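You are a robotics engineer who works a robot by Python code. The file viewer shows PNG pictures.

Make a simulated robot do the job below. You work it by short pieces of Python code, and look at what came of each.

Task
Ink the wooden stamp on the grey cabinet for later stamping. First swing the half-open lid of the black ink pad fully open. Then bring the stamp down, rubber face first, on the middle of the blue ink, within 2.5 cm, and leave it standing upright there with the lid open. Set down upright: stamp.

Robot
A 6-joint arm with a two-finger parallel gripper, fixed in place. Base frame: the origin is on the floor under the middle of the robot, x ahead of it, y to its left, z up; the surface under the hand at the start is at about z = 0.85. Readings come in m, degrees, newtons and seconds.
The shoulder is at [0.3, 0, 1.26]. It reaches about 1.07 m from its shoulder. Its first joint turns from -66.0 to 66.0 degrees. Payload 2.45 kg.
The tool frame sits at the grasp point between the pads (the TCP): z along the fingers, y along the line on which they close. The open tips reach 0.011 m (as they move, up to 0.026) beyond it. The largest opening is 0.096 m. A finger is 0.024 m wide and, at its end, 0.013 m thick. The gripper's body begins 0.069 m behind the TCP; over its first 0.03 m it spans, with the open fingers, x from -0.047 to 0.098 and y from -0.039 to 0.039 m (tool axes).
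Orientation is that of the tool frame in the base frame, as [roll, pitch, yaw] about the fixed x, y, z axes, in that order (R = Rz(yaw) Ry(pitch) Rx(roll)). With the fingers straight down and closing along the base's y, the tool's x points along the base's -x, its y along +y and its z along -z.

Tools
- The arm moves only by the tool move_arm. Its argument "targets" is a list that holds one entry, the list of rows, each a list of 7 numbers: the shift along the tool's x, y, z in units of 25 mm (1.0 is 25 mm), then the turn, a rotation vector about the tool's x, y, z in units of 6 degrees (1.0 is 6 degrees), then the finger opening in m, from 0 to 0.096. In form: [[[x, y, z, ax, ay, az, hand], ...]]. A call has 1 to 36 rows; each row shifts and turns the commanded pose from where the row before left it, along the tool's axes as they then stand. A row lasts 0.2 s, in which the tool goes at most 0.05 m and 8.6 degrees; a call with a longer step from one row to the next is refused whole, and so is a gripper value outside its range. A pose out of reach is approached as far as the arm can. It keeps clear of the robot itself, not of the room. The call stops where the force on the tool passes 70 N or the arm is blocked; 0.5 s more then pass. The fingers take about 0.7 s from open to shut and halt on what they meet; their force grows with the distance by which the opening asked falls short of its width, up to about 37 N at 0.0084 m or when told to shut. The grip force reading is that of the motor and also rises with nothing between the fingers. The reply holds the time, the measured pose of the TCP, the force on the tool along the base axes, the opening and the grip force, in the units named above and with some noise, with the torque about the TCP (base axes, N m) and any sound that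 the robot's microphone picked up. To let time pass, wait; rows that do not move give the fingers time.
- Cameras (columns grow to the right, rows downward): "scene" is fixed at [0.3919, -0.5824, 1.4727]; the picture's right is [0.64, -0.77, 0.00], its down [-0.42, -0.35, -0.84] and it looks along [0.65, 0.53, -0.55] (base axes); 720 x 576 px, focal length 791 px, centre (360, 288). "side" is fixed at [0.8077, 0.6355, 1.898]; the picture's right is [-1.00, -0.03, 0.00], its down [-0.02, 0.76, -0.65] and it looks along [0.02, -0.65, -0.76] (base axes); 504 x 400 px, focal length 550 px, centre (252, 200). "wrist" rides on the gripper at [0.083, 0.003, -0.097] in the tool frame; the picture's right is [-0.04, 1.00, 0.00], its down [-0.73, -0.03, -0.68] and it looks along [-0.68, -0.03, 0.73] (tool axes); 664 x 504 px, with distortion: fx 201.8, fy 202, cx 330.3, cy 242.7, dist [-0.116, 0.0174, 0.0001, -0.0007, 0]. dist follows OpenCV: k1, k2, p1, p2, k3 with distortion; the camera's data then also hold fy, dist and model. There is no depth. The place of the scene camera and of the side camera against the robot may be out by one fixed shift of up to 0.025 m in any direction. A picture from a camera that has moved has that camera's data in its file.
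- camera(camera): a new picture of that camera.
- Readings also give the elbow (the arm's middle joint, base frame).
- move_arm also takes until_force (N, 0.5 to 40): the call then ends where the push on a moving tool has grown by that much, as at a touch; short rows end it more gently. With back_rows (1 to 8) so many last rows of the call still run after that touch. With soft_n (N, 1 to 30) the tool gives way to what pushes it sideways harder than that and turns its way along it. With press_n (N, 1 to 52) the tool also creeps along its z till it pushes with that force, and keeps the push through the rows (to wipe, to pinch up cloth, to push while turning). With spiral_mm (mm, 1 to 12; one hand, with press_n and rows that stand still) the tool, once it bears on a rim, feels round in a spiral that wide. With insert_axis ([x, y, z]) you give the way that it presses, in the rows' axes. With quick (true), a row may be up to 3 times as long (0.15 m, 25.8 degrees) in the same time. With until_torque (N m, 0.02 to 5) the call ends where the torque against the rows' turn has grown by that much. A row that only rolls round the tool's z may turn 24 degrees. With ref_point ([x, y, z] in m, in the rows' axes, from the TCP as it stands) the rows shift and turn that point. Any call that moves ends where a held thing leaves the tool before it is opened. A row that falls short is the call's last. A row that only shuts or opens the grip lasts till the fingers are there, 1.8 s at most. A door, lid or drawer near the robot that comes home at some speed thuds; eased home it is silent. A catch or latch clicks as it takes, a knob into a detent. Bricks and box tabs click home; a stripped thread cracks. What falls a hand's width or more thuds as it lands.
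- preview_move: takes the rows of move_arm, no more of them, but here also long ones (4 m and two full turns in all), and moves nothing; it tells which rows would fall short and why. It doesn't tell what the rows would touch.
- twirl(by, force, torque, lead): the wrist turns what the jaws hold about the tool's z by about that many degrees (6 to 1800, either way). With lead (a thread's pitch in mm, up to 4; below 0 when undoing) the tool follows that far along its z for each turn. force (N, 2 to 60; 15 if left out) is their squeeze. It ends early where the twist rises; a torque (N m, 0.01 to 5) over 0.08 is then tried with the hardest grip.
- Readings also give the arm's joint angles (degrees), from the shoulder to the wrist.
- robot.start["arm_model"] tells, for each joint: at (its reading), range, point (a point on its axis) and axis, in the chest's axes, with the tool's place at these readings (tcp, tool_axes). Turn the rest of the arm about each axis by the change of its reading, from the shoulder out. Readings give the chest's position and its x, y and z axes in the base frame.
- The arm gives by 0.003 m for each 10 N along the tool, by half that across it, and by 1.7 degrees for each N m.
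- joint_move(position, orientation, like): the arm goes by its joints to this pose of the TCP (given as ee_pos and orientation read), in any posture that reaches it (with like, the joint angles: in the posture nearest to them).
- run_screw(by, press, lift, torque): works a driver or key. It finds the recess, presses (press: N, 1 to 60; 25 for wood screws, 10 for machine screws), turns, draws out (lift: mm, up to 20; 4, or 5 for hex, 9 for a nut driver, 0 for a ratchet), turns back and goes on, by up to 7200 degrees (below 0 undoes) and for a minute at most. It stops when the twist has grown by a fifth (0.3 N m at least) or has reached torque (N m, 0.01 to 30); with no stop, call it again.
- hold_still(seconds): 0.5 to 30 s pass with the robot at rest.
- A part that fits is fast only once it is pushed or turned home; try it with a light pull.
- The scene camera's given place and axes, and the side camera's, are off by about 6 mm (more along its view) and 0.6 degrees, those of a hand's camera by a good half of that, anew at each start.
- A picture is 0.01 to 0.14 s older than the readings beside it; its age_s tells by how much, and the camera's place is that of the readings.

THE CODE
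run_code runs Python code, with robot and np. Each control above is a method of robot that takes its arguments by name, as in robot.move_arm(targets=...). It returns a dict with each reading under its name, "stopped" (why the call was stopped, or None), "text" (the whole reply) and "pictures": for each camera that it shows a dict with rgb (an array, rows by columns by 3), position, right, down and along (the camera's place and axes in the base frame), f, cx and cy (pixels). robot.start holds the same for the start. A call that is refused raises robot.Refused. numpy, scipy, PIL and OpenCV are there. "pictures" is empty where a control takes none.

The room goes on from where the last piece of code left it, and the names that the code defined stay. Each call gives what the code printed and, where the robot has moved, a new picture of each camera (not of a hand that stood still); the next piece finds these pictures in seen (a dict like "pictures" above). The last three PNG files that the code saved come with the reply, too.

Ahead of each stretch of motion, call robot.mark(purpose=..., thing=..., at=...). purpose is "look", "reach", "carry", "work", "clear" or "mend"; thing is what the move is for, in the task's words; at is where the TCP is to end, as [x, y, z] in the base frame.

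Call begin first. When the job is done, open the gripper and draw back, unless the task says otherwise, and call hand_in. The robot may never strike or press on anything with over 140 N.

Request:
begin()

```text
The code runs in /workdir/runs/start0.
time: 0.0
ee_pos: [1.0081, 0.1453, 0.883]
orientation: [-180.0, -0.2, -180.0]
wrist_force: [0.3, -1.1, -0.4]
wrist_torque: [-0.02, -0.01, -0.01]
width: 0.0958
grasp_force: 0.0
joint angles: [-11.5, 45.6, 0.0, 69.5, 0.0, -115.0, 11.5]
elbow: [0.6382, 0.0696, 0.98]
chest position: [0.3022, 0.0007, 1.2593]
chest axes: [[1.0, 0.0, -0.002], [0.0, 1.0, -0.0003], [0.002, 0.0003, 1.0]]
at 0 s; pictures: scene, wrist, side
```

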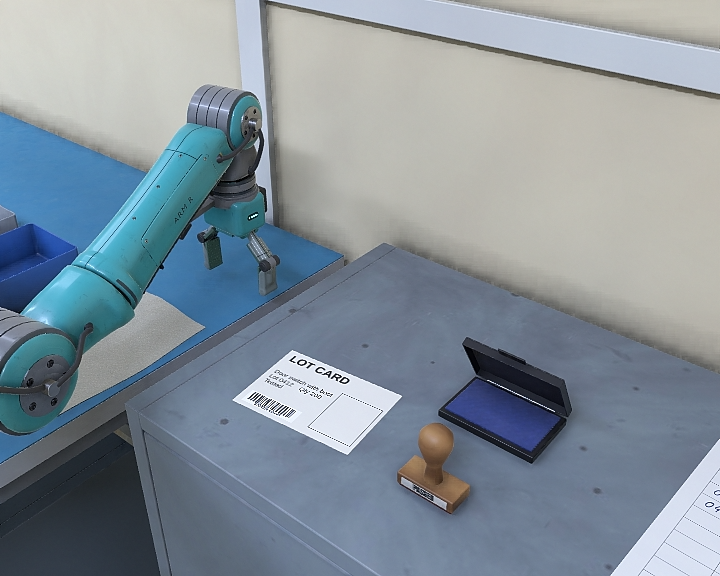

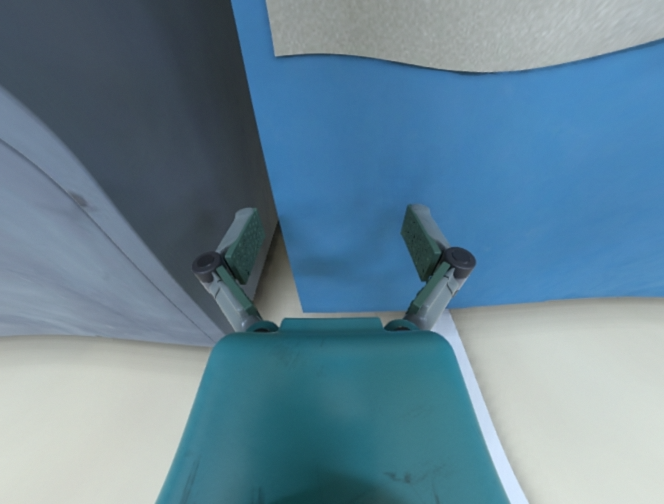

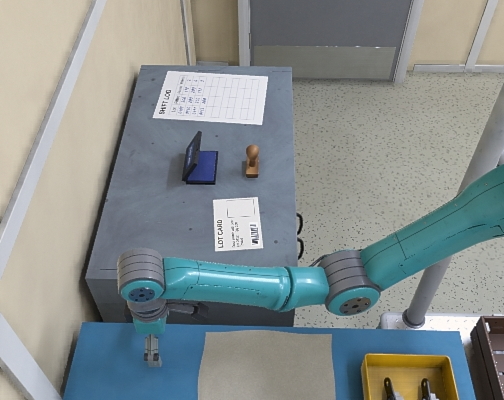

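```python
from PIL import Image
import cv2
S=robot.start
print({k:v for k,v in S.items() if k not in('pictures','text')})
for k,p in S['pictures'].items():
    print(k,{a:b for a,b in p.items() if a!='rgb'})
def crop(p,box,s,name):
    im=Image.fromarray(np.asarray(p['rgb']).astype(np.uint8)).crop(box)
    im=im.resize((im.width*s,im.height*s),Image.BICUBIC); im.save(name)
crop(S['pictures']['scene'],(380,320,590,530),5,'a.png')
crop(S['pictures']['side'],(170,115,280,200),9,'b.png')
```

```text
{'stopped': None, 'time': 0.0, 'ee_pos': [1.0081, 0.1453, 0.883], 'orientation': [-180.0, -0.2, -180.0], 'wrist_force': [0.3, -1.1, -0.4], 'wrist_torque': [-0.02, -0.01, -0.01], 'width': 0.0958, 'grasp_force': 0.0, 'joint angles': [-11.5, 45.6, 0.0, 69.5, 0.0, -115.0, 11.5], 'elbow': [0.6382, 0.0696, 0.98], 'chest position': [0.3022, 0.0007, 1.2593], 'chest axes': [[1.0, 0.0, -0.002], [0.0, 1.0, -0.0003], [0.002, 0.0003, 1.0]], 'arm_model': {'at': [-11.49, 45.58, 0.0, 69.47, -0.02, -114.98, 11.49], 'range': [[-64.0, 64.0], [-84.0, 124.0], [0.0, 0.0], [2.0, 147.0], [-164.0, 164.0], [-115.0, 115.0], [-172.0, 172.0]], 'point': [[-0.0028, -0.0005, 0.101], [-0.0026, -0.0004, 0.001], [0.0911, 0.0186, -0.0923], [0.3377, 0.0687, -0.2806], [0.4669, 0.095, -0.264], [0.705, 0.1434, -0.1499], [0.7052, 0.1435, -0.2199]], 'axis': [[0.002, 0.0003, -1.0], [0.1993, -0.9799, 0.0001], [0.0, 0.0, 0.0], [0.1993, -0.9799, 0.0001], [0.887, 0.1804, 0.4252], [0.1991, -0.98, 0.0003], [0.0031, 0.0003, -1.0]], 'slides': [False, False, False, False, False, False, False], 'tcp': [0.7057, 0.1435, -0.3715], 'tool_axes': [[-1.0, 0.0, -0.0031], [0.0, 1.0, 0.0003], [0.0031, 0.0003, -1.0]]}}
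scene {'position': array([ 0.3919, -0.5824,  1.4727]), 'right': array([ 0.6353, -0.7723,  0.    ]), 'down': array([-0.423 , -0.348 , -0.8366]), 'along': array([ 0.6461,  0.5315, -0.5478]), 'f': 791.3, 'cx': 360.0, 'cy': 288.0, 'age_s': 0.021}
wrist {'position': array([0.9261, 0.1468, 0.9805]), 'right': array([4.070e-02, 9.992e-01, 4.000e-04]), 'down': array([ 0.7331, -0.0301,  0.6796]), 'along': array([ 0.679 , -0.0274, -0.7336]), 'f': 201.8, 'cx': 330.3, 'cy': 242.7, 'fy': 202.0, 'dist': array([-1.16e-01,  1.74e-02,  1.00e-04, -7.00e-04,  0.00e+00]), 'model': 'radial', 'age_s': 0.036}
side {'position': array([0.8077, 0.6355, 1.898 ]), 'right': array([-0.9997, -0.0257,  0.    ]), 'down': array([-0.0195,  0.7614, -0.648 ]), 'along': array([ 0.0166, -0.6478, -0.7617]), 'f': 549.5, 'cx': 252.0, 'cy': 200.0, 'age_s': 0.046}
at 0 s; pictures: a.png, b.png
```

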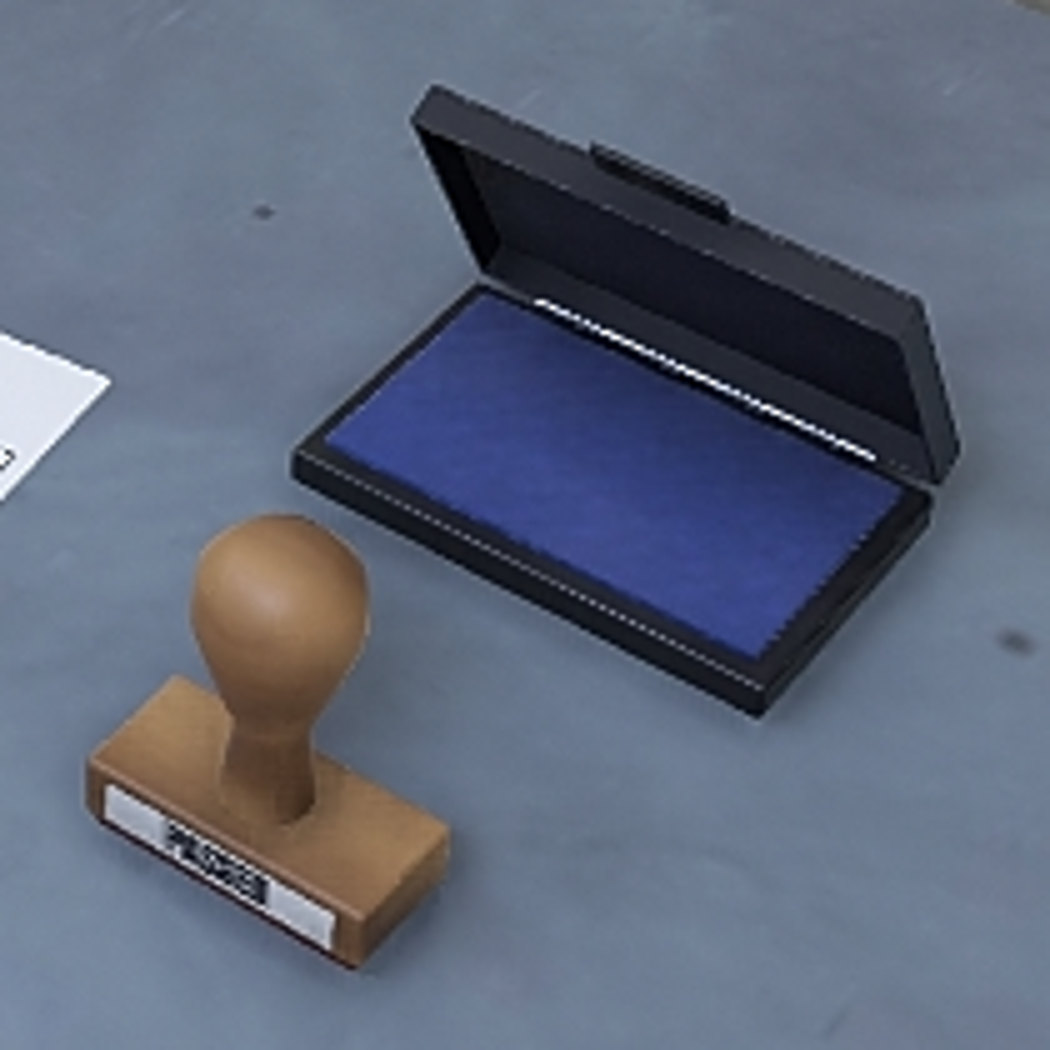

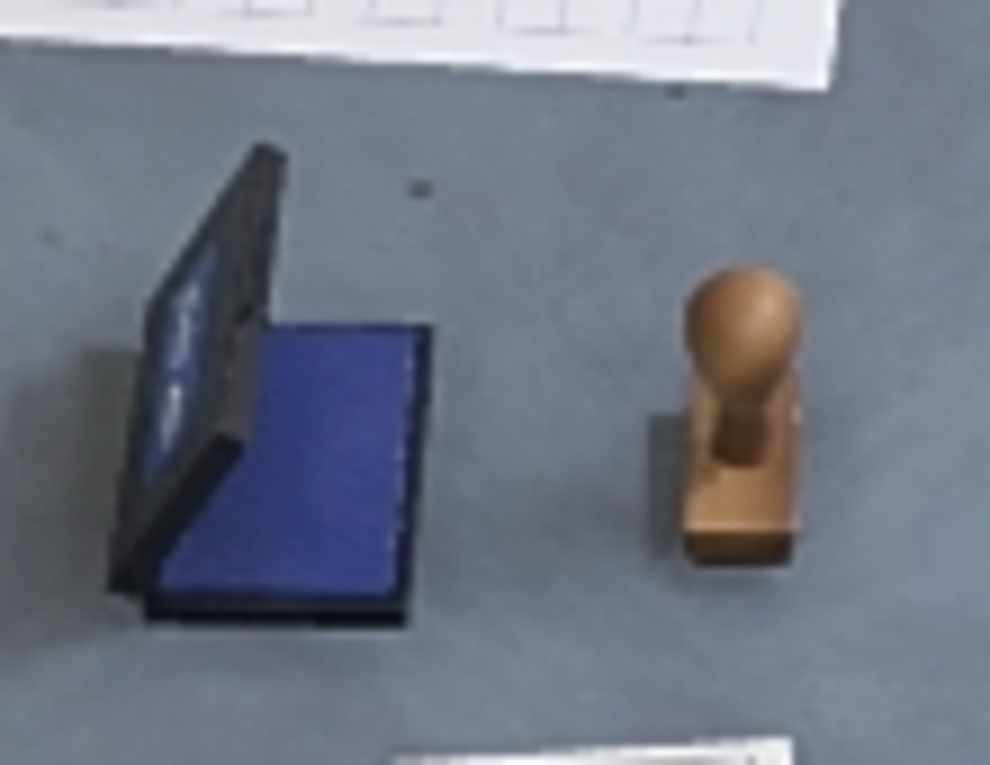

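```python
def ray(p,uv):
    u,v=uv
    if 'dist' in p:
        K=np.array([[p['f'],0,p['cx']],[0,p['fy'],p['cy']],[0,0,1]])
        x,y=cv2.undistortPointsIter(np.array([[[u,v]]],float),K,np.array(p['dist']),None,None,(3,100,1e-9))[0,0]
    else:
        x=(u-p['cx'])/p['f'];y=(v-p['cy'])/p['f']
    d=np.array(p['along'])+x*np.array(p['right'])+y*np.array(p['down'])
    return np.array(p['position']),d/np.linalg.norm(d)
def tri(rs):
    A=np.zeros((3,3));b=np.zeros(3)
    for o,d in rs:
        M=np.eye(3)-np.outer(d,d);A+=M;b+=M@o
    X=np.linalg.solve(A,b)
    return X,[round(float(np.linalg.norm(np.cross(X-o,d))),4) for o,d in rs]
def proj(p,X):
    q=np.array(X)-p['position']
    x,y,z=q@p['right'],q@p['down'],q@p['along']
    x/=z;y/=z
    if 'dist' in p:
        k1,k2,p1,p2,k3=p['dist'];r=x*x+y*y;s=1+k1*r+k2*r*r+k3*r**3
        x,y=x*s+2*p1*x*y+p2*(r+2*x*x),y*s+p1*(r+2*y*y)+2*p2*x*y
    return np.array([p['cx']+p['f']*x,p['cy']+p.get('fy',p['f'])*y])
def onz(p,uv,z):
    o,d=ray(p,uv);return o+d*(z-o[2])/d[2]
sc=S['pictures']['scene'];sd=S['pictures']['side'];wr=S['pictures']['wrist']
A=lambda u,v:(380+u/5,320+v/5)
B=lambda u,v:(170+u/9,115+v/9)
F={'base top front +y':((296,450),(408,598)),'base top front -y':((765,690),(433,326)),'base bot front +y':((293,477),(406,627)),
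'lid out +y':((433,85),(218,432)),'lid in +y':((412,122),(243,445)),'lid out -y':((920,297),(260,143)),'lid in -y':((902,338),(287,152)),
'base top back +y':((478,283),(146,597)),'ink front +y':((325,440),(392,592)),'ink front -y':((757,660),(415,333)),
'knob':((281,600),(744,322)),'st front +y':((90,760),(795,530)),'st back +y':((175,677),(686,530)),'st front bot +y':((88,810),(792,565))}
np.set_printoptions(precision=4,suppress=True)
for k,(a,b) in F.items():
    print(k,*tri([ray(sc,A(*a)),ray(sd,B(*b))]))
for k,a,b in [('card1',(292,350),(215,250)),('card2',(402,396),(213,199.5)),('card3',(348,455),(257.5,197)),('card4',(232,400),(263,248)),('cab corner far',(385,243),(85,278)),('cab near',(126,404),(297,281))]:
    print(k,*tri([ray(sc,a),ray(sd,b)]))
crop(sc,(180,170,310,310),7,'a.png')
crop(sd,(120,300,190,380),12,'b.png')
for dy in(-0.048,0.048):
    for dz in (0,-0.011):
        X=np.array(S['ee_pos'])+[0,dy,dz]
        print(dy,dz,(proj(sc,X)-[180,170])*7,(proj(sd,X)-[120,300])*12)
```

```text
base top front +y [ 0.9192 -0.2543  0.9185] [0.0004, 0.0004]
base top front -y [ 0.9207 -0.3617  0.916 ] [0.0019, 0.0019]
base bot front +y [ 0.9205 -0.2529  0.9089] [0.0009, 0.0009]
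lid out +y [ 0.9651 -0.2517  0.9843] [0.0011, 0.0011]
lid in +y [ 0.9587 -0.2517  0.979 ] [0.0005, 0.0005]
lid out -y [ 0.9645 -0.3611  0.9854] [0.0021, 0.0021]
lid in -y [ 0.9573 -0.3621  0.9808] [0.0017, 0.0017]
base top back +y [ 0.9896 -0.2538  0.9176] [0.0005, 0.0005]
ink front +y [ 0.9244 -0.2571  0.9185] [0.0013, 0.0013]
ink front -y [ 0.9254 -0.3572  0.9176] [0.0018, 0.0018]
knob [ 0.8314 -0.307   0.9732] [0.0015, 0.0015]
st front +y [ 0.817  -0.2769  0.9248] [0.0016, 0.0016]
st back +y [ 0.8457 -0.2763  0.924 ] [0.0008, 0.0008]
st front bot +y [ 0.8175 -0.2766  0.911 ] [0.0014, 0.0014]
card1 [ 0.9058 -0.0585  0.9095] [0.001, 0.001]
card2 [ 0.9216 -0.205   0.9088] [0.0001, 0.0001]
card3 [ 0.8172 -0.2163  0.9085] [0.0009, 0.0009]
card4 [ 0.8015 -0.0681  0.9084] [0.0, 0.0]
cab corner far [1.1771 0.0166 0.9041] [0.0004, 0.0004]
cab near [0.7275 0.0149 0.9075] [0.0016, 0.0016]
-0.048 0 [577.0421 806.323 ] [490.9089 230.1972]
-0.048 -0.011 [580.823  853.2638] [498.9891 261.0923]
0.048 0 [245.4647 643.9459] [411.6484 767.3331]
0.048 -0.011 [250.8298 689.6434] [420.8176 795.8206]
at 0 s; pictures: a.png, b.png
```

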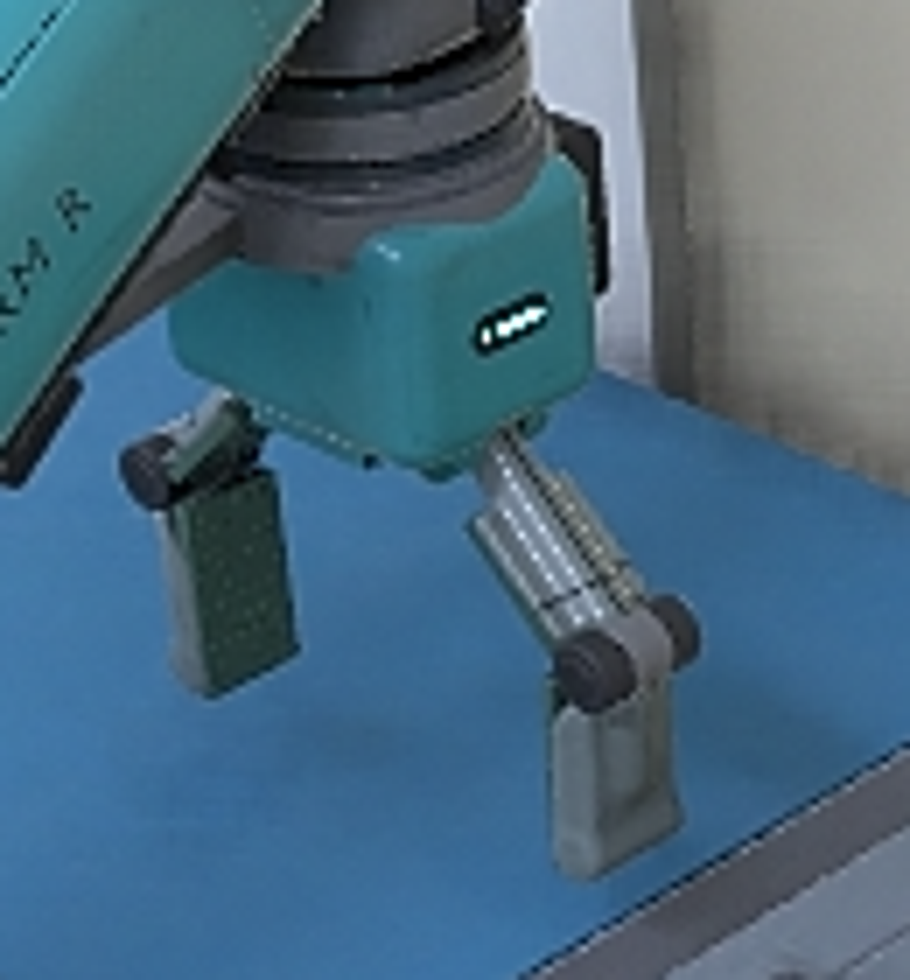

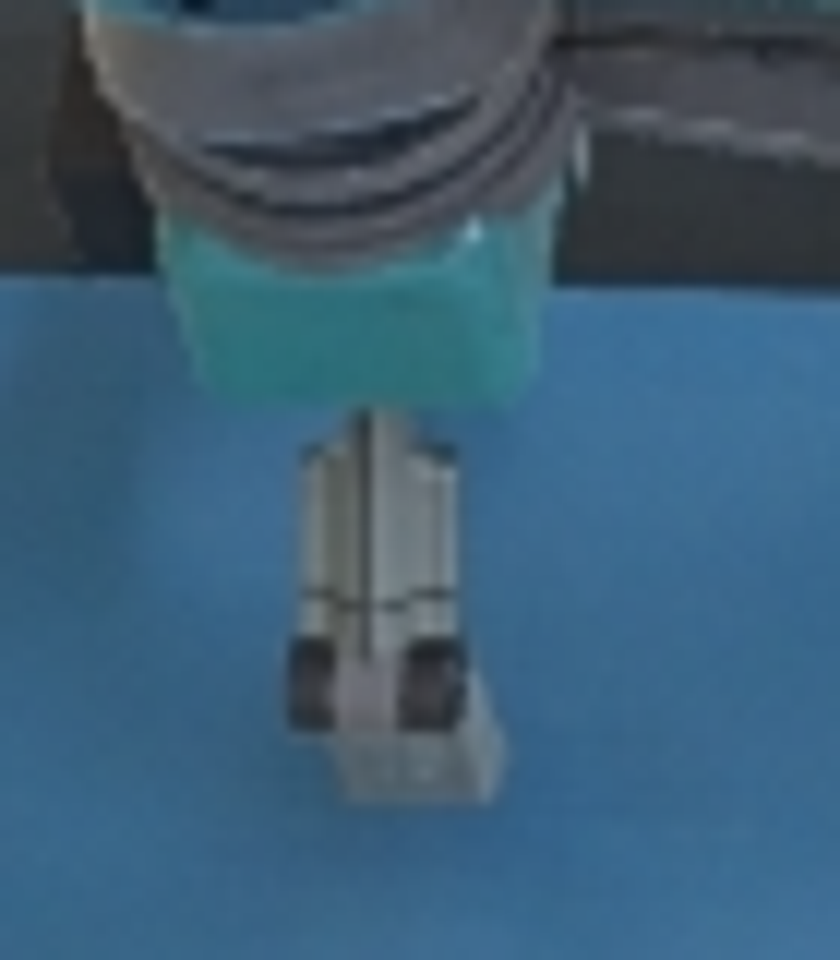

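```python
from scipy.spatial.transform import Rotation as Rot, Slerp
from scipy.optimize import least_squares
M=S['arm_model'];CP=np.array(S['chest position']);CA=np.array(S['chest axes']).T
def fk(q,pts=False):
    R=np.eye(3);t=np.zeros(3);P=[]
    for i in range(7):
        a=np.array(M['axis'][i]);p=np.array(M['point'][i])
        P.append(CP+CA@(R@p+t))
        if np.linalg.norm(a)<.5: continue
        Ri=Rot.from_rotvec(a/np.linalg.norm(a)*np.radians(q[i]-M['at'][i])).as_matrix()
        t=R@(p-Ri@p)+t;R=R@Ri
    X=CP+CA@(R@np.array(M['tcp'])+t);RR=CA@R@np.array(M['tool_axes']).T
    return (X,RR,P) if pts else (X,RR)
print(fk(M['at']))
def ik(X,R,q0=None):
    q0=np.array(q0 if q0 is not None else [25,45,0,90,0,-105,-20.])
    def f(q):
        x,r=fk(q);return np.r_[(x-X)*5,Rot.from_matrix(r@R.T).as_rotvec(),q[2]*.01]
    s=least_squares(f,q0);return s.x,s.cost
R0=np.diag([-1.,1,-1])
def ori(tilt,yaw=0): return Rot.from_euler('z',yaw,degrees=True).as_matrix()@Rot.from_euler('y',-tilt,degrees=True).as_matrix()@R0
for name,X in [('lift',(1.0,0.1,1.0)),('pre',(0.90,-0.307,1.05)),('lid0',(0.925,-0.307,0.995)),('lid1',(1.02,-0.307,0.96)),('stamp',(0.831,-0.307,0.973)),('stampup',(0.82,-0.307,1.03)),('place',(0.955,-0.307,0.985))]:
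  for yaw in (0,-25):
    for t in (25,30,35,40):
        q,c=ik(np.array(X),ori(t,yaw));print(name,yaw,t,q.round(0),round(c,6),fk(q,1)[2][3].round(3))
```

```text
(array([1.0072, 0.1441, 0.8863]), array([[-1.    ,  0.    ,  0.0011],
       [-0.    ,  1.    ,  0.    ],
       [-0.0011,  0.    , -1.    ]]))
lift 0 25 [  -9.   39.    0.   97.   -4. -112.    7.] 0.0 [0.609 0.051 0.942]
lift 0 30 [ -10.   37.   -0.  100.   -5. -108.    7.] 0.0 [0.596 0.05  0.929]
lift 0 35 [ -10.   35.   -0.  103.   -6. -103.    7.] 0.0 [0.581 0.049 0.917]
lift 0 40 [-10.  32.  -0. 106.  -7. -98.   7.] 0.0 [0.567 0.048 0.905]
lift -25 25 [ -13.   41.   -0.   94.  -16. -114.   28.] 0.0 [0.614 0.071 0.951]
lift -25 30 [ -14.   39.    0.   97.  -19. -110.   28.] 0.0 [0.602 0.074 0.939]
lift -25 35 [ -15.   37.   -0.   99.  -22. -106.   28.] 0.0 [0.589 0.076 0.928]
lift -25 40 [ -16.   35.    0.  101.  -25. -102.   28.] 0.0 [0.576 0.078 0.917]
pre 0 25 [  31.   42.   -0.  102.   15. -121.  -21.] 0.0 [ 0.579 -0.169  0.956]
pre 0 30 [  32.   40.   -0.  105.   17. -117.  -20.] 0.0 [ 0.567 -0.168  0.944]
pre 0 35 [  33.   38.   -0.  107.   20. -113.  -20.] 0.0 [ 0.554 -0.165  0.932]
pre 0 40 [  34.   35.   -0.  110.   22. -109.  -20.] 0.0 [ 0.541 -0.162  0.921]
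pre -25 25 [  27.   41.   -0.  104.    1. -120.   -2.] 0.0 [ 0.585 -0.148  0.95 ]
pre -25 30 [  28.   38.   -0.  108.    1. -116.   -2.] 0.0 [ 0.574 -0.143  0.937]
pre -25 35 [  28.   36.   -0.  110.    2. -112.   -2.] 0.0 [ 0.561 -0.137  0.925]
pre -25 40 [  28.   34.   -0.  113.    2. -107.   -2.] 0.0 [ 0.548 -0.13   0.912]
lid0 0 25 [  30.   39.   -0.   97.   13. -114.  -22.] 0.0 [ 0.569 -0.155  0.939]
lid0 0 30 [  31.   37.   -0.  100.   16. -110.  -22.] 0.0 [ 0.556 -0.153  0.928]
lid0 0 35 [  32.   34.    0.  102.   18. -105.  -22.] 0.0 [ 0.543 -0.15   0.916]
lid0 0 40 [  32.   32.   -0.  105.   21. -101.  -22.] 0.0 [ 0.529 -0.146  0.905]
lid0 -25 25 [  26.   38.    0.  100.    1. -112.   -1.] 0.0 [ 0.573 -0.135  0.934]
lid0 -25 30 [  26.   35.    0.  103.    1. -108.   -1.] 0.0 [ 0.56  -0.129  0.921]
lid0 -25 35 [  26.   33.    0.  105.    1. -103.   -1.] 0.0 [ 0.547 -0.123  0.909]
lid0 -25 40 [ 26.  30.   0. 108.   1. -98.  -1.] 0.0 [ 0.533 -0.116  0.897]
lid1 0 25 [  26.   45.   -0.   78.   11. -101.  -22.] 0.0 [ 0.61  -0.152  0.977]
lid1 0 30 [ 27.  43.  -0.  81.  13. -97. -22.] 0.0 [ 0.598 -0.15   0.963]
lid1 0 35 [ 27.  41.   0.  84.  15. -93. -22.] 0.0 [ 0.585 -0.147  0.949]
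lid1 0 40 [ 28.  38.   0.  87.  18. -89. -23.] 0.0 [ 0.571 -0.144  0.936]
lid1 -25 25 [  23.   44.    0.   80.   -1. -100.    2.] 0.0 [ 0.614 -0.132  0.971]
lid1 -25 30 [ 23.  42.   0.  84.  -1. -96.   2.] 0.0 [ 0.601 -0.127  0.956]
lid1 -25 35 [ 23.  39.  -0.  87.  -1. -91.   2.] 0.0 [ 0.589 -0.121  0.941]
lid1 -25 40 [ 23.  37.  -0.  90.  -2. -87.   2.] 0.0 [ 0.575 -0.115  0.928]
stamp 0 25 [  35.   29.   -0.  112.   16. -119.  -24.] 0.0 [ 0.508 -0.146  0.893]
stamp 0 30 [  36.   27.   -0.  114.   19. -115.  -24.] 0.0 [ 0.494 -0.142  0.884]
stamp 0 35 [  37.   25.   -0.  116.   22. -110.  -24.] 0.0 [ 0.48  -0.137  0.875]
stamp 0 40 [  38.   23.   -0.  117.   24. -105.  -24.] 0.0 [ 0.465 -0.131  0.866]
stamp -25 25 [  31.   28.    0.  114.    3. -117.   -4.] 0.0 [ 0.511 -0.126  0.887]
stamp -25 30 [  31.   26.   -0.  117.    3. -113.   -4.] 0.0 [ 0.497 -0.119  0.877]
stamp -25 35 [  31.   23.    0.  119.    4. -107.   -4.] 0.0 [ 0.482 -0.111  0.867]
stamp -25 40 [  32.   21.    0.  121.    4. -102.   -4.] 0.0 [ 0.466 -0.102  0.858]
stampup 0 25 [  36.   34.   -0.  114.   18. -126.  -22.] 0.0 [ 0.531 -0.166  0.916]
stampup 0 30 [  37.   32.    0.  117.   21. -122.  -22.] 0.0 [ 0.517 -0.163  0.906]
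stampup 0 35 [  38.   30.    0.  119.   23. -118.  -21.] 0.0 [ 0.503 -0.159  0.896]
stampup 0 40 [  39.   28.   -0.  120.   26. -113.  -21.] 0.0 [ 0.489 -0.154  0.886]
stampup -25 25 [  32.   33.   -0.  117.    3. -125.   -4.] 0.0 [ 0.536 -0.145  0.91 ]
stampup -25 30 [  32.   31.   -0.  120.    4. -120.   -4.] 0.0 [ 0.523 -0.139  0.899]
stampup -25 35 [  32.   28.    0.  122.    4. -116.   -4.] 0.0 [ 0.51  -0.131  0.888]
stampup -25 40 [  32.   26.   -0.  124.    5. -110.   -4.] 0.0 [ 0.495 -0.123  0.877]
place 0 25 [  29.   41.    0.   92.   12. -110.  -22.] 0.0 [ 0.582 -0.154  0.949]
place 0 30 [  29.   38.   -0.   95.   15. -106.  -22.] 0.0 [ 0.569 -0.152  0.937]
place 0 35 [  30.   36.   -0.   97.   17. -102.  -22.] 0.0 [ 0.555 -0.149  0.925]
place 0 40 [ 31.  34.   0.  99.  19. -97. -22.] 0.0 [ 0.542 -0.145  0.914]
place -25 25 [  25.   40.    0.   94.    0. -109.   -0.] 0.0 [ 0.585 -0.134  0.944]
place -25 30 [  25.   37.    0.   97.    0. -104.   -0.] 0.0 [ 0.573 -0.128  0.93 ]
place -25 35 [  25.   35.   -0.  100.    0. -100.   -0.] 0.0 [ 0.56  -0.122  0.918]
place -25 40 [ 25.  32.  -0. 103.   0. -95.  -0.] 0.0 [ 0.546 -0.115  0.906]
at 0 s; pictures: none, as the robot has not moved
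```

```python
from scipy.interpolate import CubicSpline, PchipInterpolator
last=S
def pose(r=None):
    r=r or last
    return np.array(r['ee_pos']),Rot.from_euler('xyz',r['orientation'],degrees=True).as_matrix()
def torows(P,start=None):
    X,R=start or pose();rows=[]
    for x,r,w in P:
        rows.append([*map(float,R.T@(x-X)/.025),*map(float,np.degrees(Rot.from_matrix(R.T@r).as_rotvec())/6),float(w)])
        X,R=x,r
    return rows
def path(W,n,w0=None,ease=.75):
    X,R=pose()
    Xs=np.array([X]+[np.array(w[0],float) for w in W]);Rs=[R]+[w[1] for w in W]
    ws=[last['width'] if w0 is None else w0]+[w[2] for w in W]
    rv=np.array([Rot.from_matrix(r@R.T).as_rotvec() for r in Rs])
    d=np.r_[0,np.cumsum(np.linalg.norm(np.diff(Xs,axis=0),axis=1)+.1*np.linalg.norm(np.diff(rv,axis=0),axis=1))];d/=d[-1]
    t=np.arange(1,n+1)/n;s=np.clip(t-ease*np.sin(2*np.pi*t)/(2*np.pi),0,1)
    fx=PchipInterpolator(d,Xs);fr=PchipInterpolator(d,rv)
    return [(fx(u),Rot.from_rotvec(fr(u)).as_matrix()@R,float(np.clip(np.interp(u,d,ws),0,.096))) for u in s]
def check(P):
    q=np.array(last['joint angles'],float)
    for x,r,w in P:
        q,c=ik(x,r,q);print(x.round(3),round(w,3),q.round(0),'elbow',fk(q,1)[2][3].round(3),'cam',(x+r@[.098,0,-.069]).round(3))
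P=path([((1.012,0.135,0.945),ori(13,0),.08),((1.0,0.06,1.0),ori(22,-3),.04),((0.95,-0.12,1.03),ori(28,-15),0),((0.908,-0.28,1.02),ori(28,-25),0)],20)
check(P);rows=torows(P);print(np.array(rows).round(2))
print(robot.preview_move(targets=[rows])['text'])
```

```text
[1.009 0.145 0.889] 0.094 [ -12.   45.    0.   70.   -0. -114.   12.] elbow [0.638 0.07  0.977] cam [0.909 0.145 0.956]
[1.01  0.145 0.897] 0.093 [ -12.   45.    0.   72.   -1. -114.   11.] elbow [0.636 0.07  0.974] cam [0.908 0.145 0.961]
[1.011 0.144 0.908] 0.09 [ -12.   44.   -0.   75.   -1. -114.   11.] elbow [0.633 0.07  0.971] cam [0.907 0.144 0.967]
[1.012 0.141 0.922] 0.086 [ -12.   44.   -0.   78.   -2. -114.   11.] elbow [0.63  0.069 0.967] cam [0.904 0.141 0.976]
[1.012 0.137 0.94 ] 0.082 [ -12.   43.    0.   82.   -3. -113.   10.] elbow [0.626 0.067 0.963] cam [0.902 0.137 0.987]
[1.011 0.126 0.96 ] 0.071 [ -11.   42.   -0.   86.   -3. -113.    9.] elbow [0.624 0.063 0.959] cam [0.898 0.126 1.   ]
[1.007 0.098 0.982] 0.057 [  -9.   41.   -0.   91.   -4. -114.    8.] elbow [0.621 0.05  0.953] cam [0.892 0.101 1.015]
[1.    0.061 1.   ] 0.04 [  -6.   40.    0.   96.   -4. -115.    7.] elbow [0.617 0.034 0.947] cam [0.884 0.067 1.027]
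[0.991 0.022 1.011] 0.031 [  -3.   39.   -0.  100.   -4. -115.    6.] elbow [0.612 0.016 0.941] cam [0.874 0.033 1.034]
[ 0.979 -0.021  1.02 ] 0.021 [   1.   38.   -0.  104.   -4. -116.    5.] elbow [ 0.606 -0.004  0.935] cam [ 0.862 -0.005  1.039]
[ 0.965 -0.066  1.027] 0.012 [   5.   37.    0.  107.   -3. -117.    4.] elbow [ 0.6   -0.025  0.93 ] cam [ 0.849 -0.043  1.043]
[ 0.953 -0.11   1.03 ] 0.002 [   9.   36.    0.  108.   -3. -117.    4.] elbow [ 0.594 -0.045  0.927] cam [ 0.838 -0.08   1.045]
[ 0.942 -0.149  1.03 ] 0.0 [  12.   36.    0.  109.   -2. -117.    3.] elbow [ 0.589 -0.063  0.925] cam [ 0.828 -0.114  1.045]
[ 0.933 -0.183  1.029] 0.0 [  16.   36.    0.  109.   -2. -117.    2.] elbow [ 0.584 -0.079  0.925] cam [ 0.821 -0.144  1.044]
[ 0.926 -0.212  1.028] 0.0 [  18.   36.    0.  109.   -1. -117.    2.] elbow [ 0.58  -0.093  0.924] cam [ 0.814 -0.17   1.042]
[ 0.92  -0.235  1.026] 0.0 [  20.   36.    0.  108.   -1. -116.    1.] elbow [ 0.576 -0.103  0.924] cam [ 0.81 -0.19  1.04]
[ 0.915 -0.252  1.024] 0.0 [  22.   36.   -0.  108.   -1. -116.    1.] elbow [ 0.573 -0.111  0.925] cam [ 0.806 -0.205  1.039]
[ 0.912 -0.264  1.022] 0.0 [  23.   36.    0.  107.   -0. -116.    1.] elbow [ 0.571 -0.116  0.925] cam [ 0.803 -0.216  1.037]
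[ 0.91  -0.273  1.021] 0.0 [  24.   36.   -0.  107.   -0. -115.    0.] elbow [ 0.569 -0.12   0.925] cam [ 0.802 -0.224  1.036]
[ 0.908 -0.28   1.02 ] 0.0 [  25.   36.    0.  107.   -0. -115.    0.] elbow [ 0.568 -0.123  0.925] cam [ 0.8   -0.23   1.035]
[[-0.03 -0.   -0.25 -0.   -0.24  0.    0.09]
 [-0.04 -0.02 -0.31 -0.   -0.3   0.    0.09]
 [-0.06 -0.05 -0.43 -0.   -0.4   0.    0.09]
 [-0.09 -0.1  -0.57 -0.   -0.52  0.    0.09]
 [-0.12 -0.18 -0.69  0.   -0.59  0.    0.08]
 [-0.13 -0.44 -0.79  0.01 -0.59  0.04  0.07]
 [-0.08 -1.12 -0.91  0.06 -0.6   0.17  0.06]
 [-0.01 -1.49 -0.74  0.09 -0.47  0.26  0.04]
 [ 0.09 -1.56 -0.51  0.14 -0.35  0.33  0.03]
 [ 0.15 -1.77 -0.48  0.21 -0.31  0.44  0.02]
 [ 0.14 -1.86 -0.36  0.24 -0.23  0.48  0.01]
 [ 0.08 -1.79 -0.18  0.23 -0.11  0.45  0.  ]
 [ 0.02 -1.62 -0.01  0.2  -0.01  0.37  0.  ]
 [-0.03 -1.42  0.05  0.17 -0.01  0.32  0.  ]
 [-0.05 -1.19  0.09  0.14 -0.    0.27  0.  ]
 [-0.06 -0.94  0.11  0.11  0.    0.21  0.  ]
 [-0.05 -0.7   0.11  0.08  0.    0.16  0.  ]
 [-0.04 -0.5   0.09  0.06  0.    0.11  0.  ]
 [-0.03 -0.36  0.07  0.04  0.    0.08  0.  ]
 [-0.02 -0.28  0.06  0.03  0.    0.06  0.  ]]
would fall short: row 10, 12 (row 10: joint 5 at its end (1 is at the shoulder); short by 0.024 m and 2.0 degrees; another posture of the arm reaches the last pose)
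at 0 s; pictures: scene, wrist, side
```

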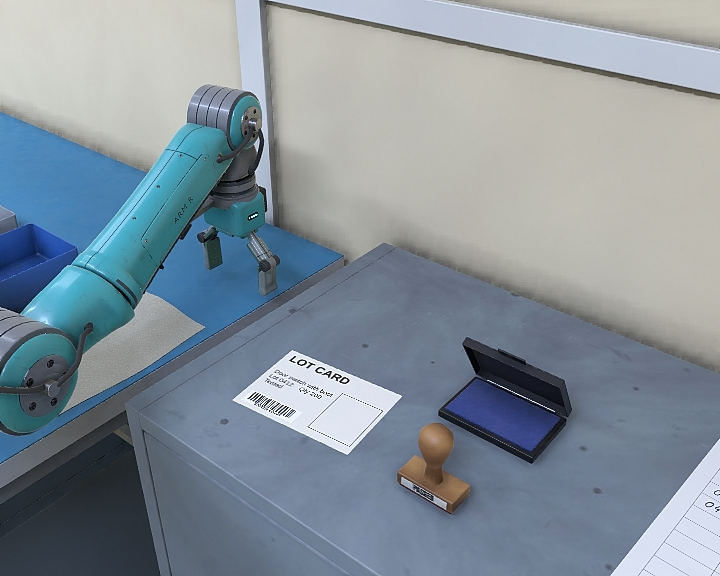

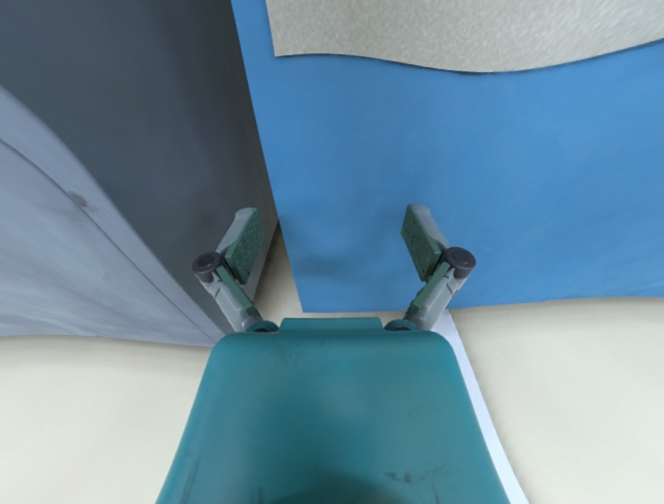

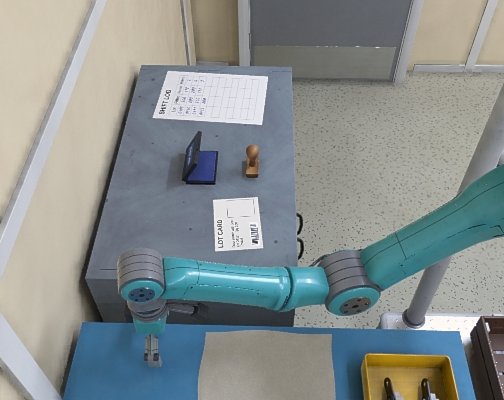

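```python
P=path([((1.012,0.135,0.94),ori(13,0),.08),((0.995,0.06,0.99),ori(23,-3),.04),((0.945,-0.12,1.012),ori(30,-15),0),((0.908,-0.278,1.01),ori(29,-25),0)],20)
rows=torows(P);t=robot.preview_move(targets=[rows])['text'];print(t)
if 'would fall short' not in t:
    robot.mark(purpose='reach',thing='lid of the black ink pad',at=[0.908,-0.278,1.01])
    last=robot.move_arm(targets=[rows]);print(last['text'])
```

```text
every row is in reach
time: 5.0
ee_pos: [0.9078, -0.2791, 1.0109]
orientation: [179.8, 29.3, 155.1]
wrist_force: [-0.6, 1.1, -0.1]
wrist_torque: [0.0, -0.02, 0.01]
width: 0.0001
grasp_force: 29.9
joint angles: [24.8, 34.7, 0.0, 108.1, 0.3, -113.3, 0.3]
elbow: [0.5589, -0.1194, 0.9176]
joints allow a turn about the tool's z of: [170.0, -170.0]
chest position: [0.3031, 0.0, 1.259]
chest axes: [[1.0, 0.0, -0.0019], [0.0, 1.0, 0.0003], [0.0019, -0.0003, 1.0]]
at 5 s; pictures: scene, wrist, side
```

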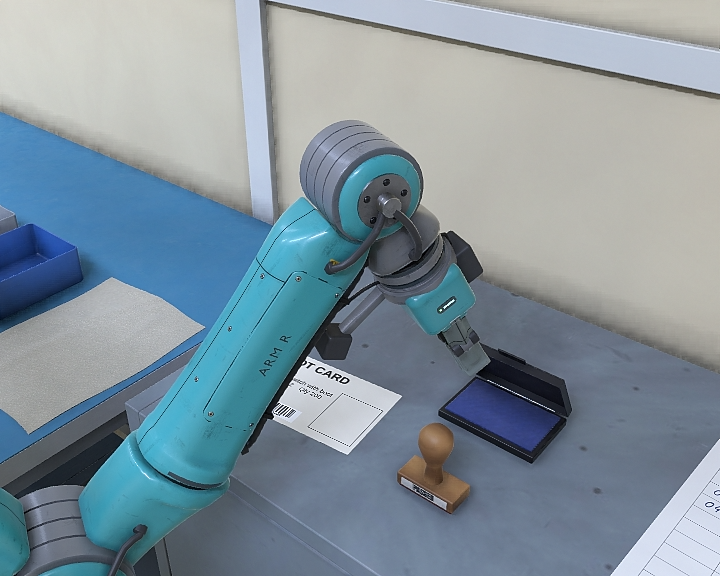

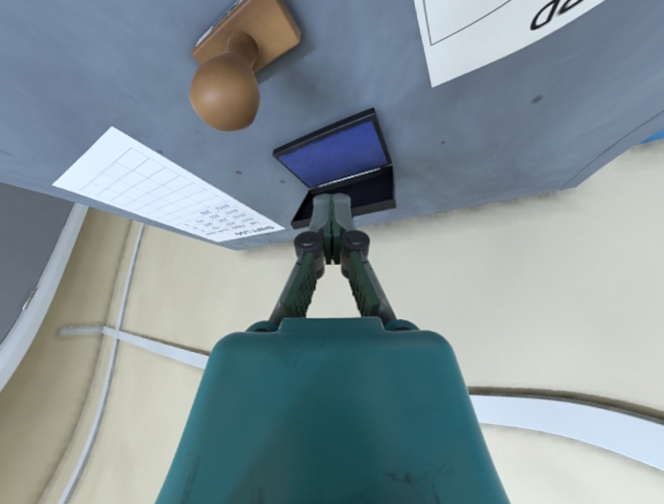

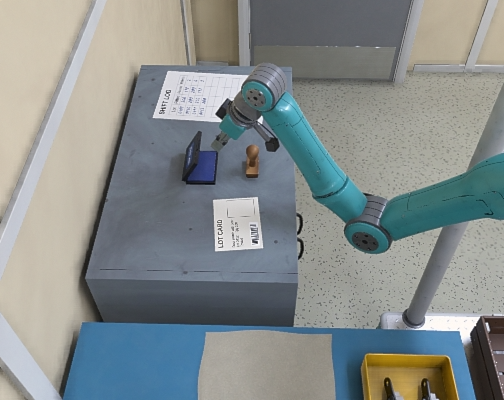

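```python
from PIL import ImageDraw
V1=dict(seen);L1=last
def over(p,box,s,name,pts=(),gamma=1):
    a=np.asarray(p['rgb']).astype(float)/255
    im=Image.fromarray((a**gamma*255).astype(np.uint8)).crop(box)
    im=im.resize((im.width*s,im.height*s),Image.BICUBIC);d=ImageDraw.Draw(im)
    for X in pts:
        u,v=(proj(p,X)-box[:2])*s;d.ellipse([u-3,v-3,u+3,v+3],fill='red')
    im.save(name)
G={k:tri([ray(sc,A(*a)),ray(sd,B(*b))])[0] for k,(a,b) in F.items()}
X,R=pose()
tips=[X+R@[a,b,.026] for a in(-.012,.012) for b in(-.013,.013)]
over(seen['scene'],(410,290,590,470),6,'a.png',tips,.7)
over(seen['side'],(170,110,280,200),9,'b.png',tips,.7)
over(seen['wrist'],(180,0,440,260),4,'c.png',tips+list(G.values())+[[0.9216,-0.205,0.9088]],.7)
```

```text
at 5 s; pictures: a.png, b.png, c.png
```

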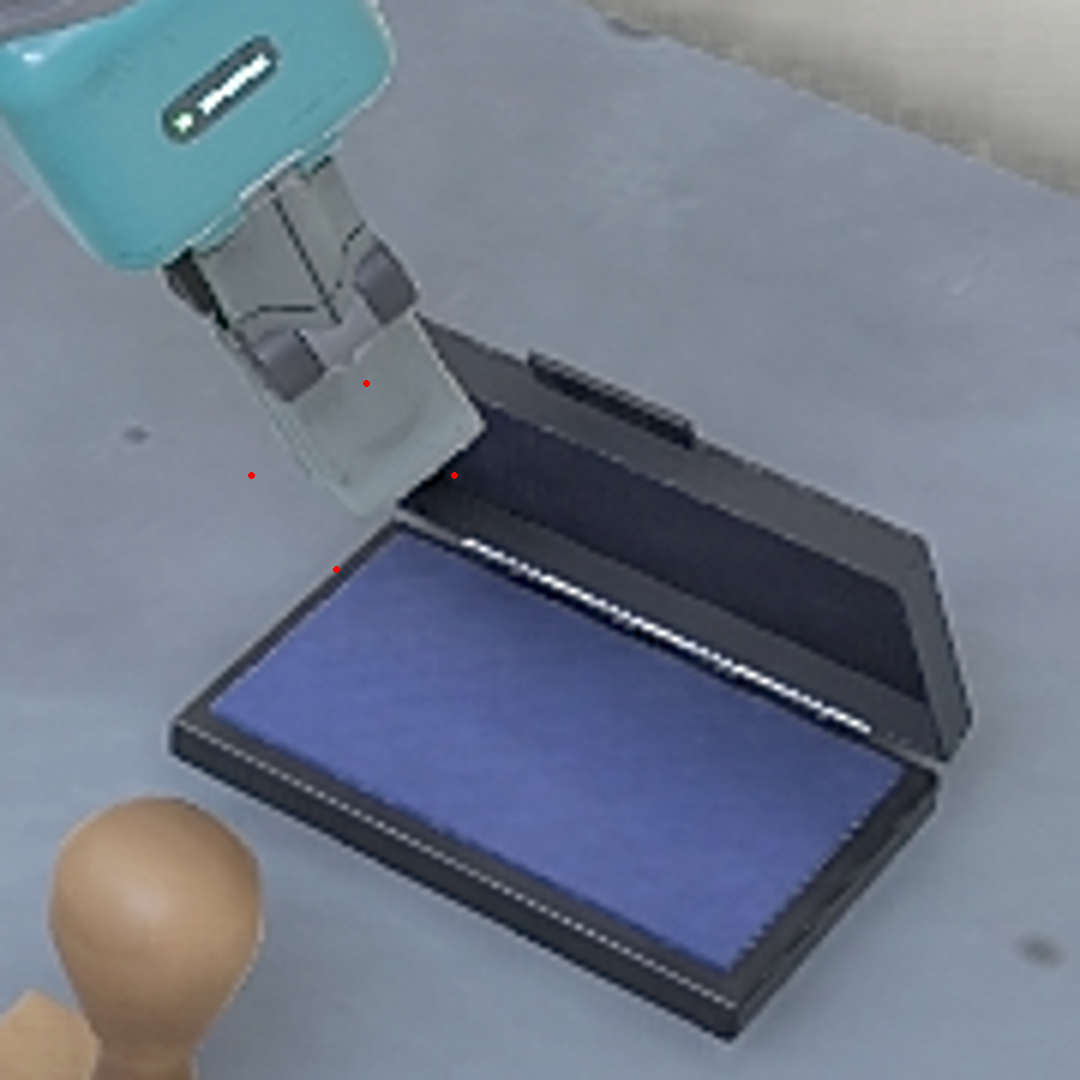

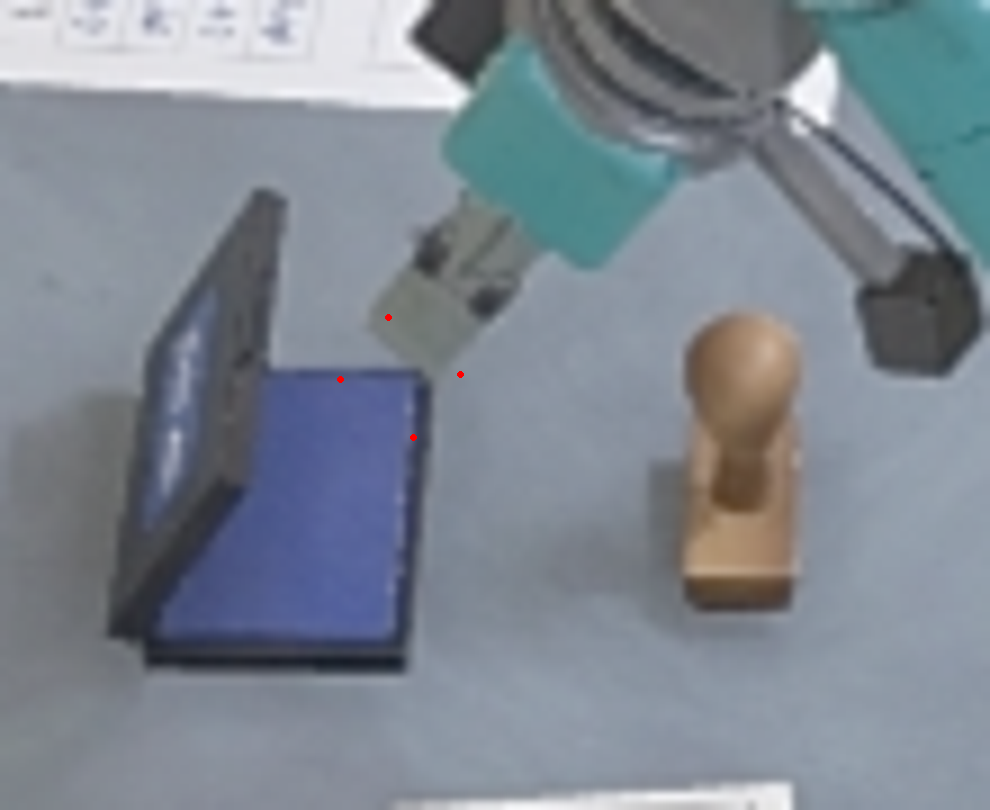

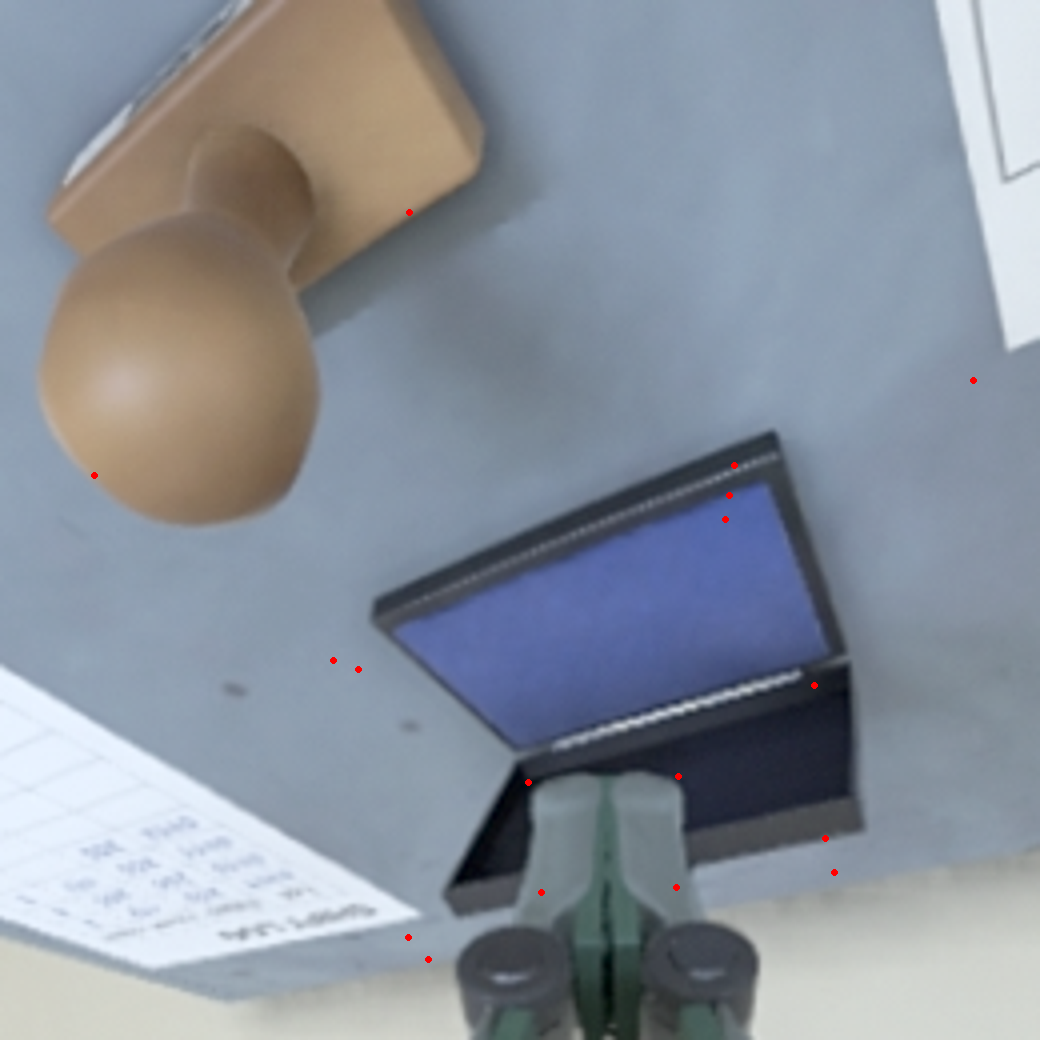

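```python
C=lambda u,v:(180+u/4,v/4)
Wf={'base top front +y':(779,455),'base bot front +y':(775,431),'base top front -y':(372,620),'ink front +y':(767,484),'ink front -y':(394,630),'base top back +y':(848,655),'lid in +y':(858,796),'lid out +y':(865,830),'lid in -y':(443,892),'lid out -y':(458,917),'knob':(180,388),'st back +y':(478,172),'card2':(1008,351)}
obs=[]
for k,(a,b) in F.items(): obs+=[(k,0,sc,A(*a),.6),(k,1,sd,B(*b),.6)]
for k,a,b in [('card1',(292,350),(215,250)),('card2',A(110,380),(213,199.5)),('card3',(348,455),B(790,738)),('card4',(232,400),(263,248))]:
    obs+=[(k,0,sc,a,1),(k,1,sd,b,1)];G[k]=tri([ray(sc,a),ray(sd,b)])[0]
for k,c in Wf.items(): obs.append((k,2,V1['wrist'],C(*c),1))
X0,Rs0=pose(S);X1,R1=pose(L1)
known=[(X1+R1@[.012,-.011,.025],0,sc,(410+358/6,290+517/6),1),(X1+R1@[-.012,-.011,.025],0,sc,(410+486/6,290+427/6),1),
(X1+R1@[.012,.011,.025],1,sd,(170+440/9,110+380/9),1),(X1+R1@[-.012,.011,.025],1,sd,(170+365/9,110+325/9),1),
(X0+Rs0@[.011,.048,.011],0,sc,(180+213/7,170+697/7),1),(X0+Rs0@[-.011,.048,.011],0,sc,(180+300/7,170+652/7),1),
(X0+Rs0@[-.012,.059,.010],1,sd,(120+345/12,300+805/12),1),(X0+Rs0@[.012,.059,.010],1,sd,(120+495/12,300+803/12),1)]
names=list(G)
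def adj(p,c,x,Rt=None):
    v=x[3+6*c:9+6*c];t=v[:3];w=v[3:]
    if c==2:
        Rt=R1 if Rt is None else Rt;t=Rt@t;w=Rt@w
    else: t=t+x[:3]
    r=Rot.from_rotvec(w).as_matrix();q=dict(p);q['position']=p['position']+t
    for k in('right','down','along'):q[k]=r@p[k]
    return q
def res(x):
    o=[x[:3]/.015]
    for c in range(3):
        v=x[3+6*c:9+6*c];o+=[v[:3]/(.005 if c<2 else .002),v[3:]/np.radians(.5 if c<2 else .3)]
    for k,c,p,uv,s in obs:
        i=names.index(k);o.append((proj(adj(p,c,x),x[21+3*i:24+3*i])-uv)/s)
    for X,c,p,uv,s in known:o.append((proj(adj(p,c,x),X)-uv)/s)
    return np.concatenate(o)
sol=least_squares(res,np.r_[np.zeros(21),np.concatenate([G[k] for k in names])],x_scale=.01);cal=sol.x
print(sol.cost,cal[:21]);H={k:cal[21+3*i:24+3*i] for i,k in enumerate(names)}
for k in H:print(k,H[k],H[k]-G[k])
print(sol.fun[-16:].round(1))
```

```text
12.000365542676462 [ 0.0016  0.0042 -0.0179  0.0002  0.0002 -0.0028  0.0098 -0.0056 -0.0014
 -0.      0.0003  0.0008 -0.0023  0.      0.0035 -0.0005 -0.001   0.0011
  0.005   0.0019 -0.0069]
base top front +y [ 0.9229 -0.2464  0.9063] [ 0.0037  0.0079 -0.0122]
base top front -y [ 0.9242 -0.3546  0.9042] [ 0.0035  0.0071 -0.0118]
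base bot front +y [ 0.9238 -0.2458  0.8977] [ 0.0033  0.007  -0.0112]
lid out +y [ 0.9684 -0.2453  0.9726] [ 0.0033  0.0064 -0.0116]
lid in +y [ 0.9617 -0.2451  0.9673] [ 0.003   0.0066 -0.0117]
lid out -y [ 0.9682 -0.3546  0.973 ] [ 0.0036  0.0065 -0.0124]
lid in -y [ 0.9611 -0.3552  0.968 ] [ 0.0038  0.0069 -0.0129]
base top back +y [ 0.9931 -0.2462  0.9061] [ 0.0034  0.0076 -0.0115]
ink front +y [ 0.9281 -0.2501  0.9072] [ 0.0037  0.007  -0.0113]
ink front -y [ 0.9286 -0.3502  0.9061] [ 0.0032  0.0069 -0.0115]
knob [ 0.8346 -0.3004  0.9608] [ 0.0031  0.0066 -0.0124]
st front +y [ 0.8207 -0.2703  0.9133] [ 0.0038  0.0066 -0.0114]
st back +y [ 0.8493 -0.2698  0.9128] [ 0.0035  0.0065 -0.0112]
st front bot +y [ 0.8212 -0.2699  0.8997] [ 0.0037  0.0067 -0.0113]
card1 [ 0.9085 -0.0517  0.8993] [ 0.0027  0.0069 -0.0103]
card2 [ 0.9247 -0.1982  0.898 ] [ 0.0031  0.0068 -0.0109]
card3 [ 0.8204 -0.2098  0.8977] [ 0.0037  0.0066 -0.011 ]
card4 [ 0.8049 -0.0617  0.8981] [ 0.0034  0.0064 -0.0103]
[ 0.8  0.6 -0.6 -0.4 -0.6  0.2 -0.5 -0.2  0.   0.1 -0.8  0.4 -0.1 -0.6
 -0.1 -0.1]
at 5 s; pictures: none, as the robot has not moved
```

```python
Rp=ori(29,-25);lead=Rp@[-.012,.011,.025];HG=np.array([.994,-.300,.906])
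def arc(a,r=.058): return HG+r*np.array([-np.cos(np.radians(a)),0,np.sin(np.radians(a))])-lead
W=[(np.array([.941,-.296,.964])-lead,Rp,0),(np.array([.955,-.30,.955])-lead,Rp,0)]+[(arc(a),Rp,0) for a in (64,75,86,96,106)]
P=path(W,22,w0=0,ease=.5);rows=torows(P)
t=robot.preview_move(targets=[rows])['text'];print(t)
def cam(n,V=None,r=None):
    V=V or seen
    return adj(V[n],{'scene':0,'side':1,'wrist':2}[n],cal,pose(r)[1])
def lidpts(angs): return [np.array([.994,y,.906])+.07*np.array([-np.cos(np.radians(a)),0,np.sin(np.radians(a))]) for a in angs for y in(-.2455,-.355)]
base=[H[k] for k in('base top front +y','base top front -y','base bot front +y','base top back +y')]
if 'would fall short' not in t:
    robot.mark(purpose='work',thing='lid of the black ink pad',at=[float(v) for v in arc(106)])
    last=robot.move_arm(targets=[rows],until_force=6);print(last['text'])
    V={n:robot.camera(camera=n)['pictures'][n] for n in('scene','side')}
    over(cam('scene',V),(425,290,635,480),5,'a.png',base+lidpts(range(90,181,10)),.7)
    over(cam('side',V),(145,110,255,200),9,'b.png',base+lidpts(range(90,181,10)),.7)
```

```text
every row is in reach
time: 10.4
ee_pos: [0.9858, -0.3023, 0.9793]
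orientation: [-179.8, 28.9, 154.9]
wrist_force: [0.0, 0.6, 0.6]
wrist_torque: [-0.01, 0.03, 0.02]
width: 0.0001
grasp_force: 30.0
joint angles: [23.5, 39.7, 0.0, 91.8, -1.0, -102.5, 1.2]
elbow: [0.5902, -0.1259, 0.9467]
joints allow a turn about the tool's z of: [170.0, -170.0]
chest position: [0.3032, 0.0, 1.2589]
chest axes: [[1.0, 0.0, -0.002], [0.0, 1.0, 0.0003], [0.002, -0.0003, 1.0]]
at 10 s; pictures: scene, wrist, side, a.png, b.png
```

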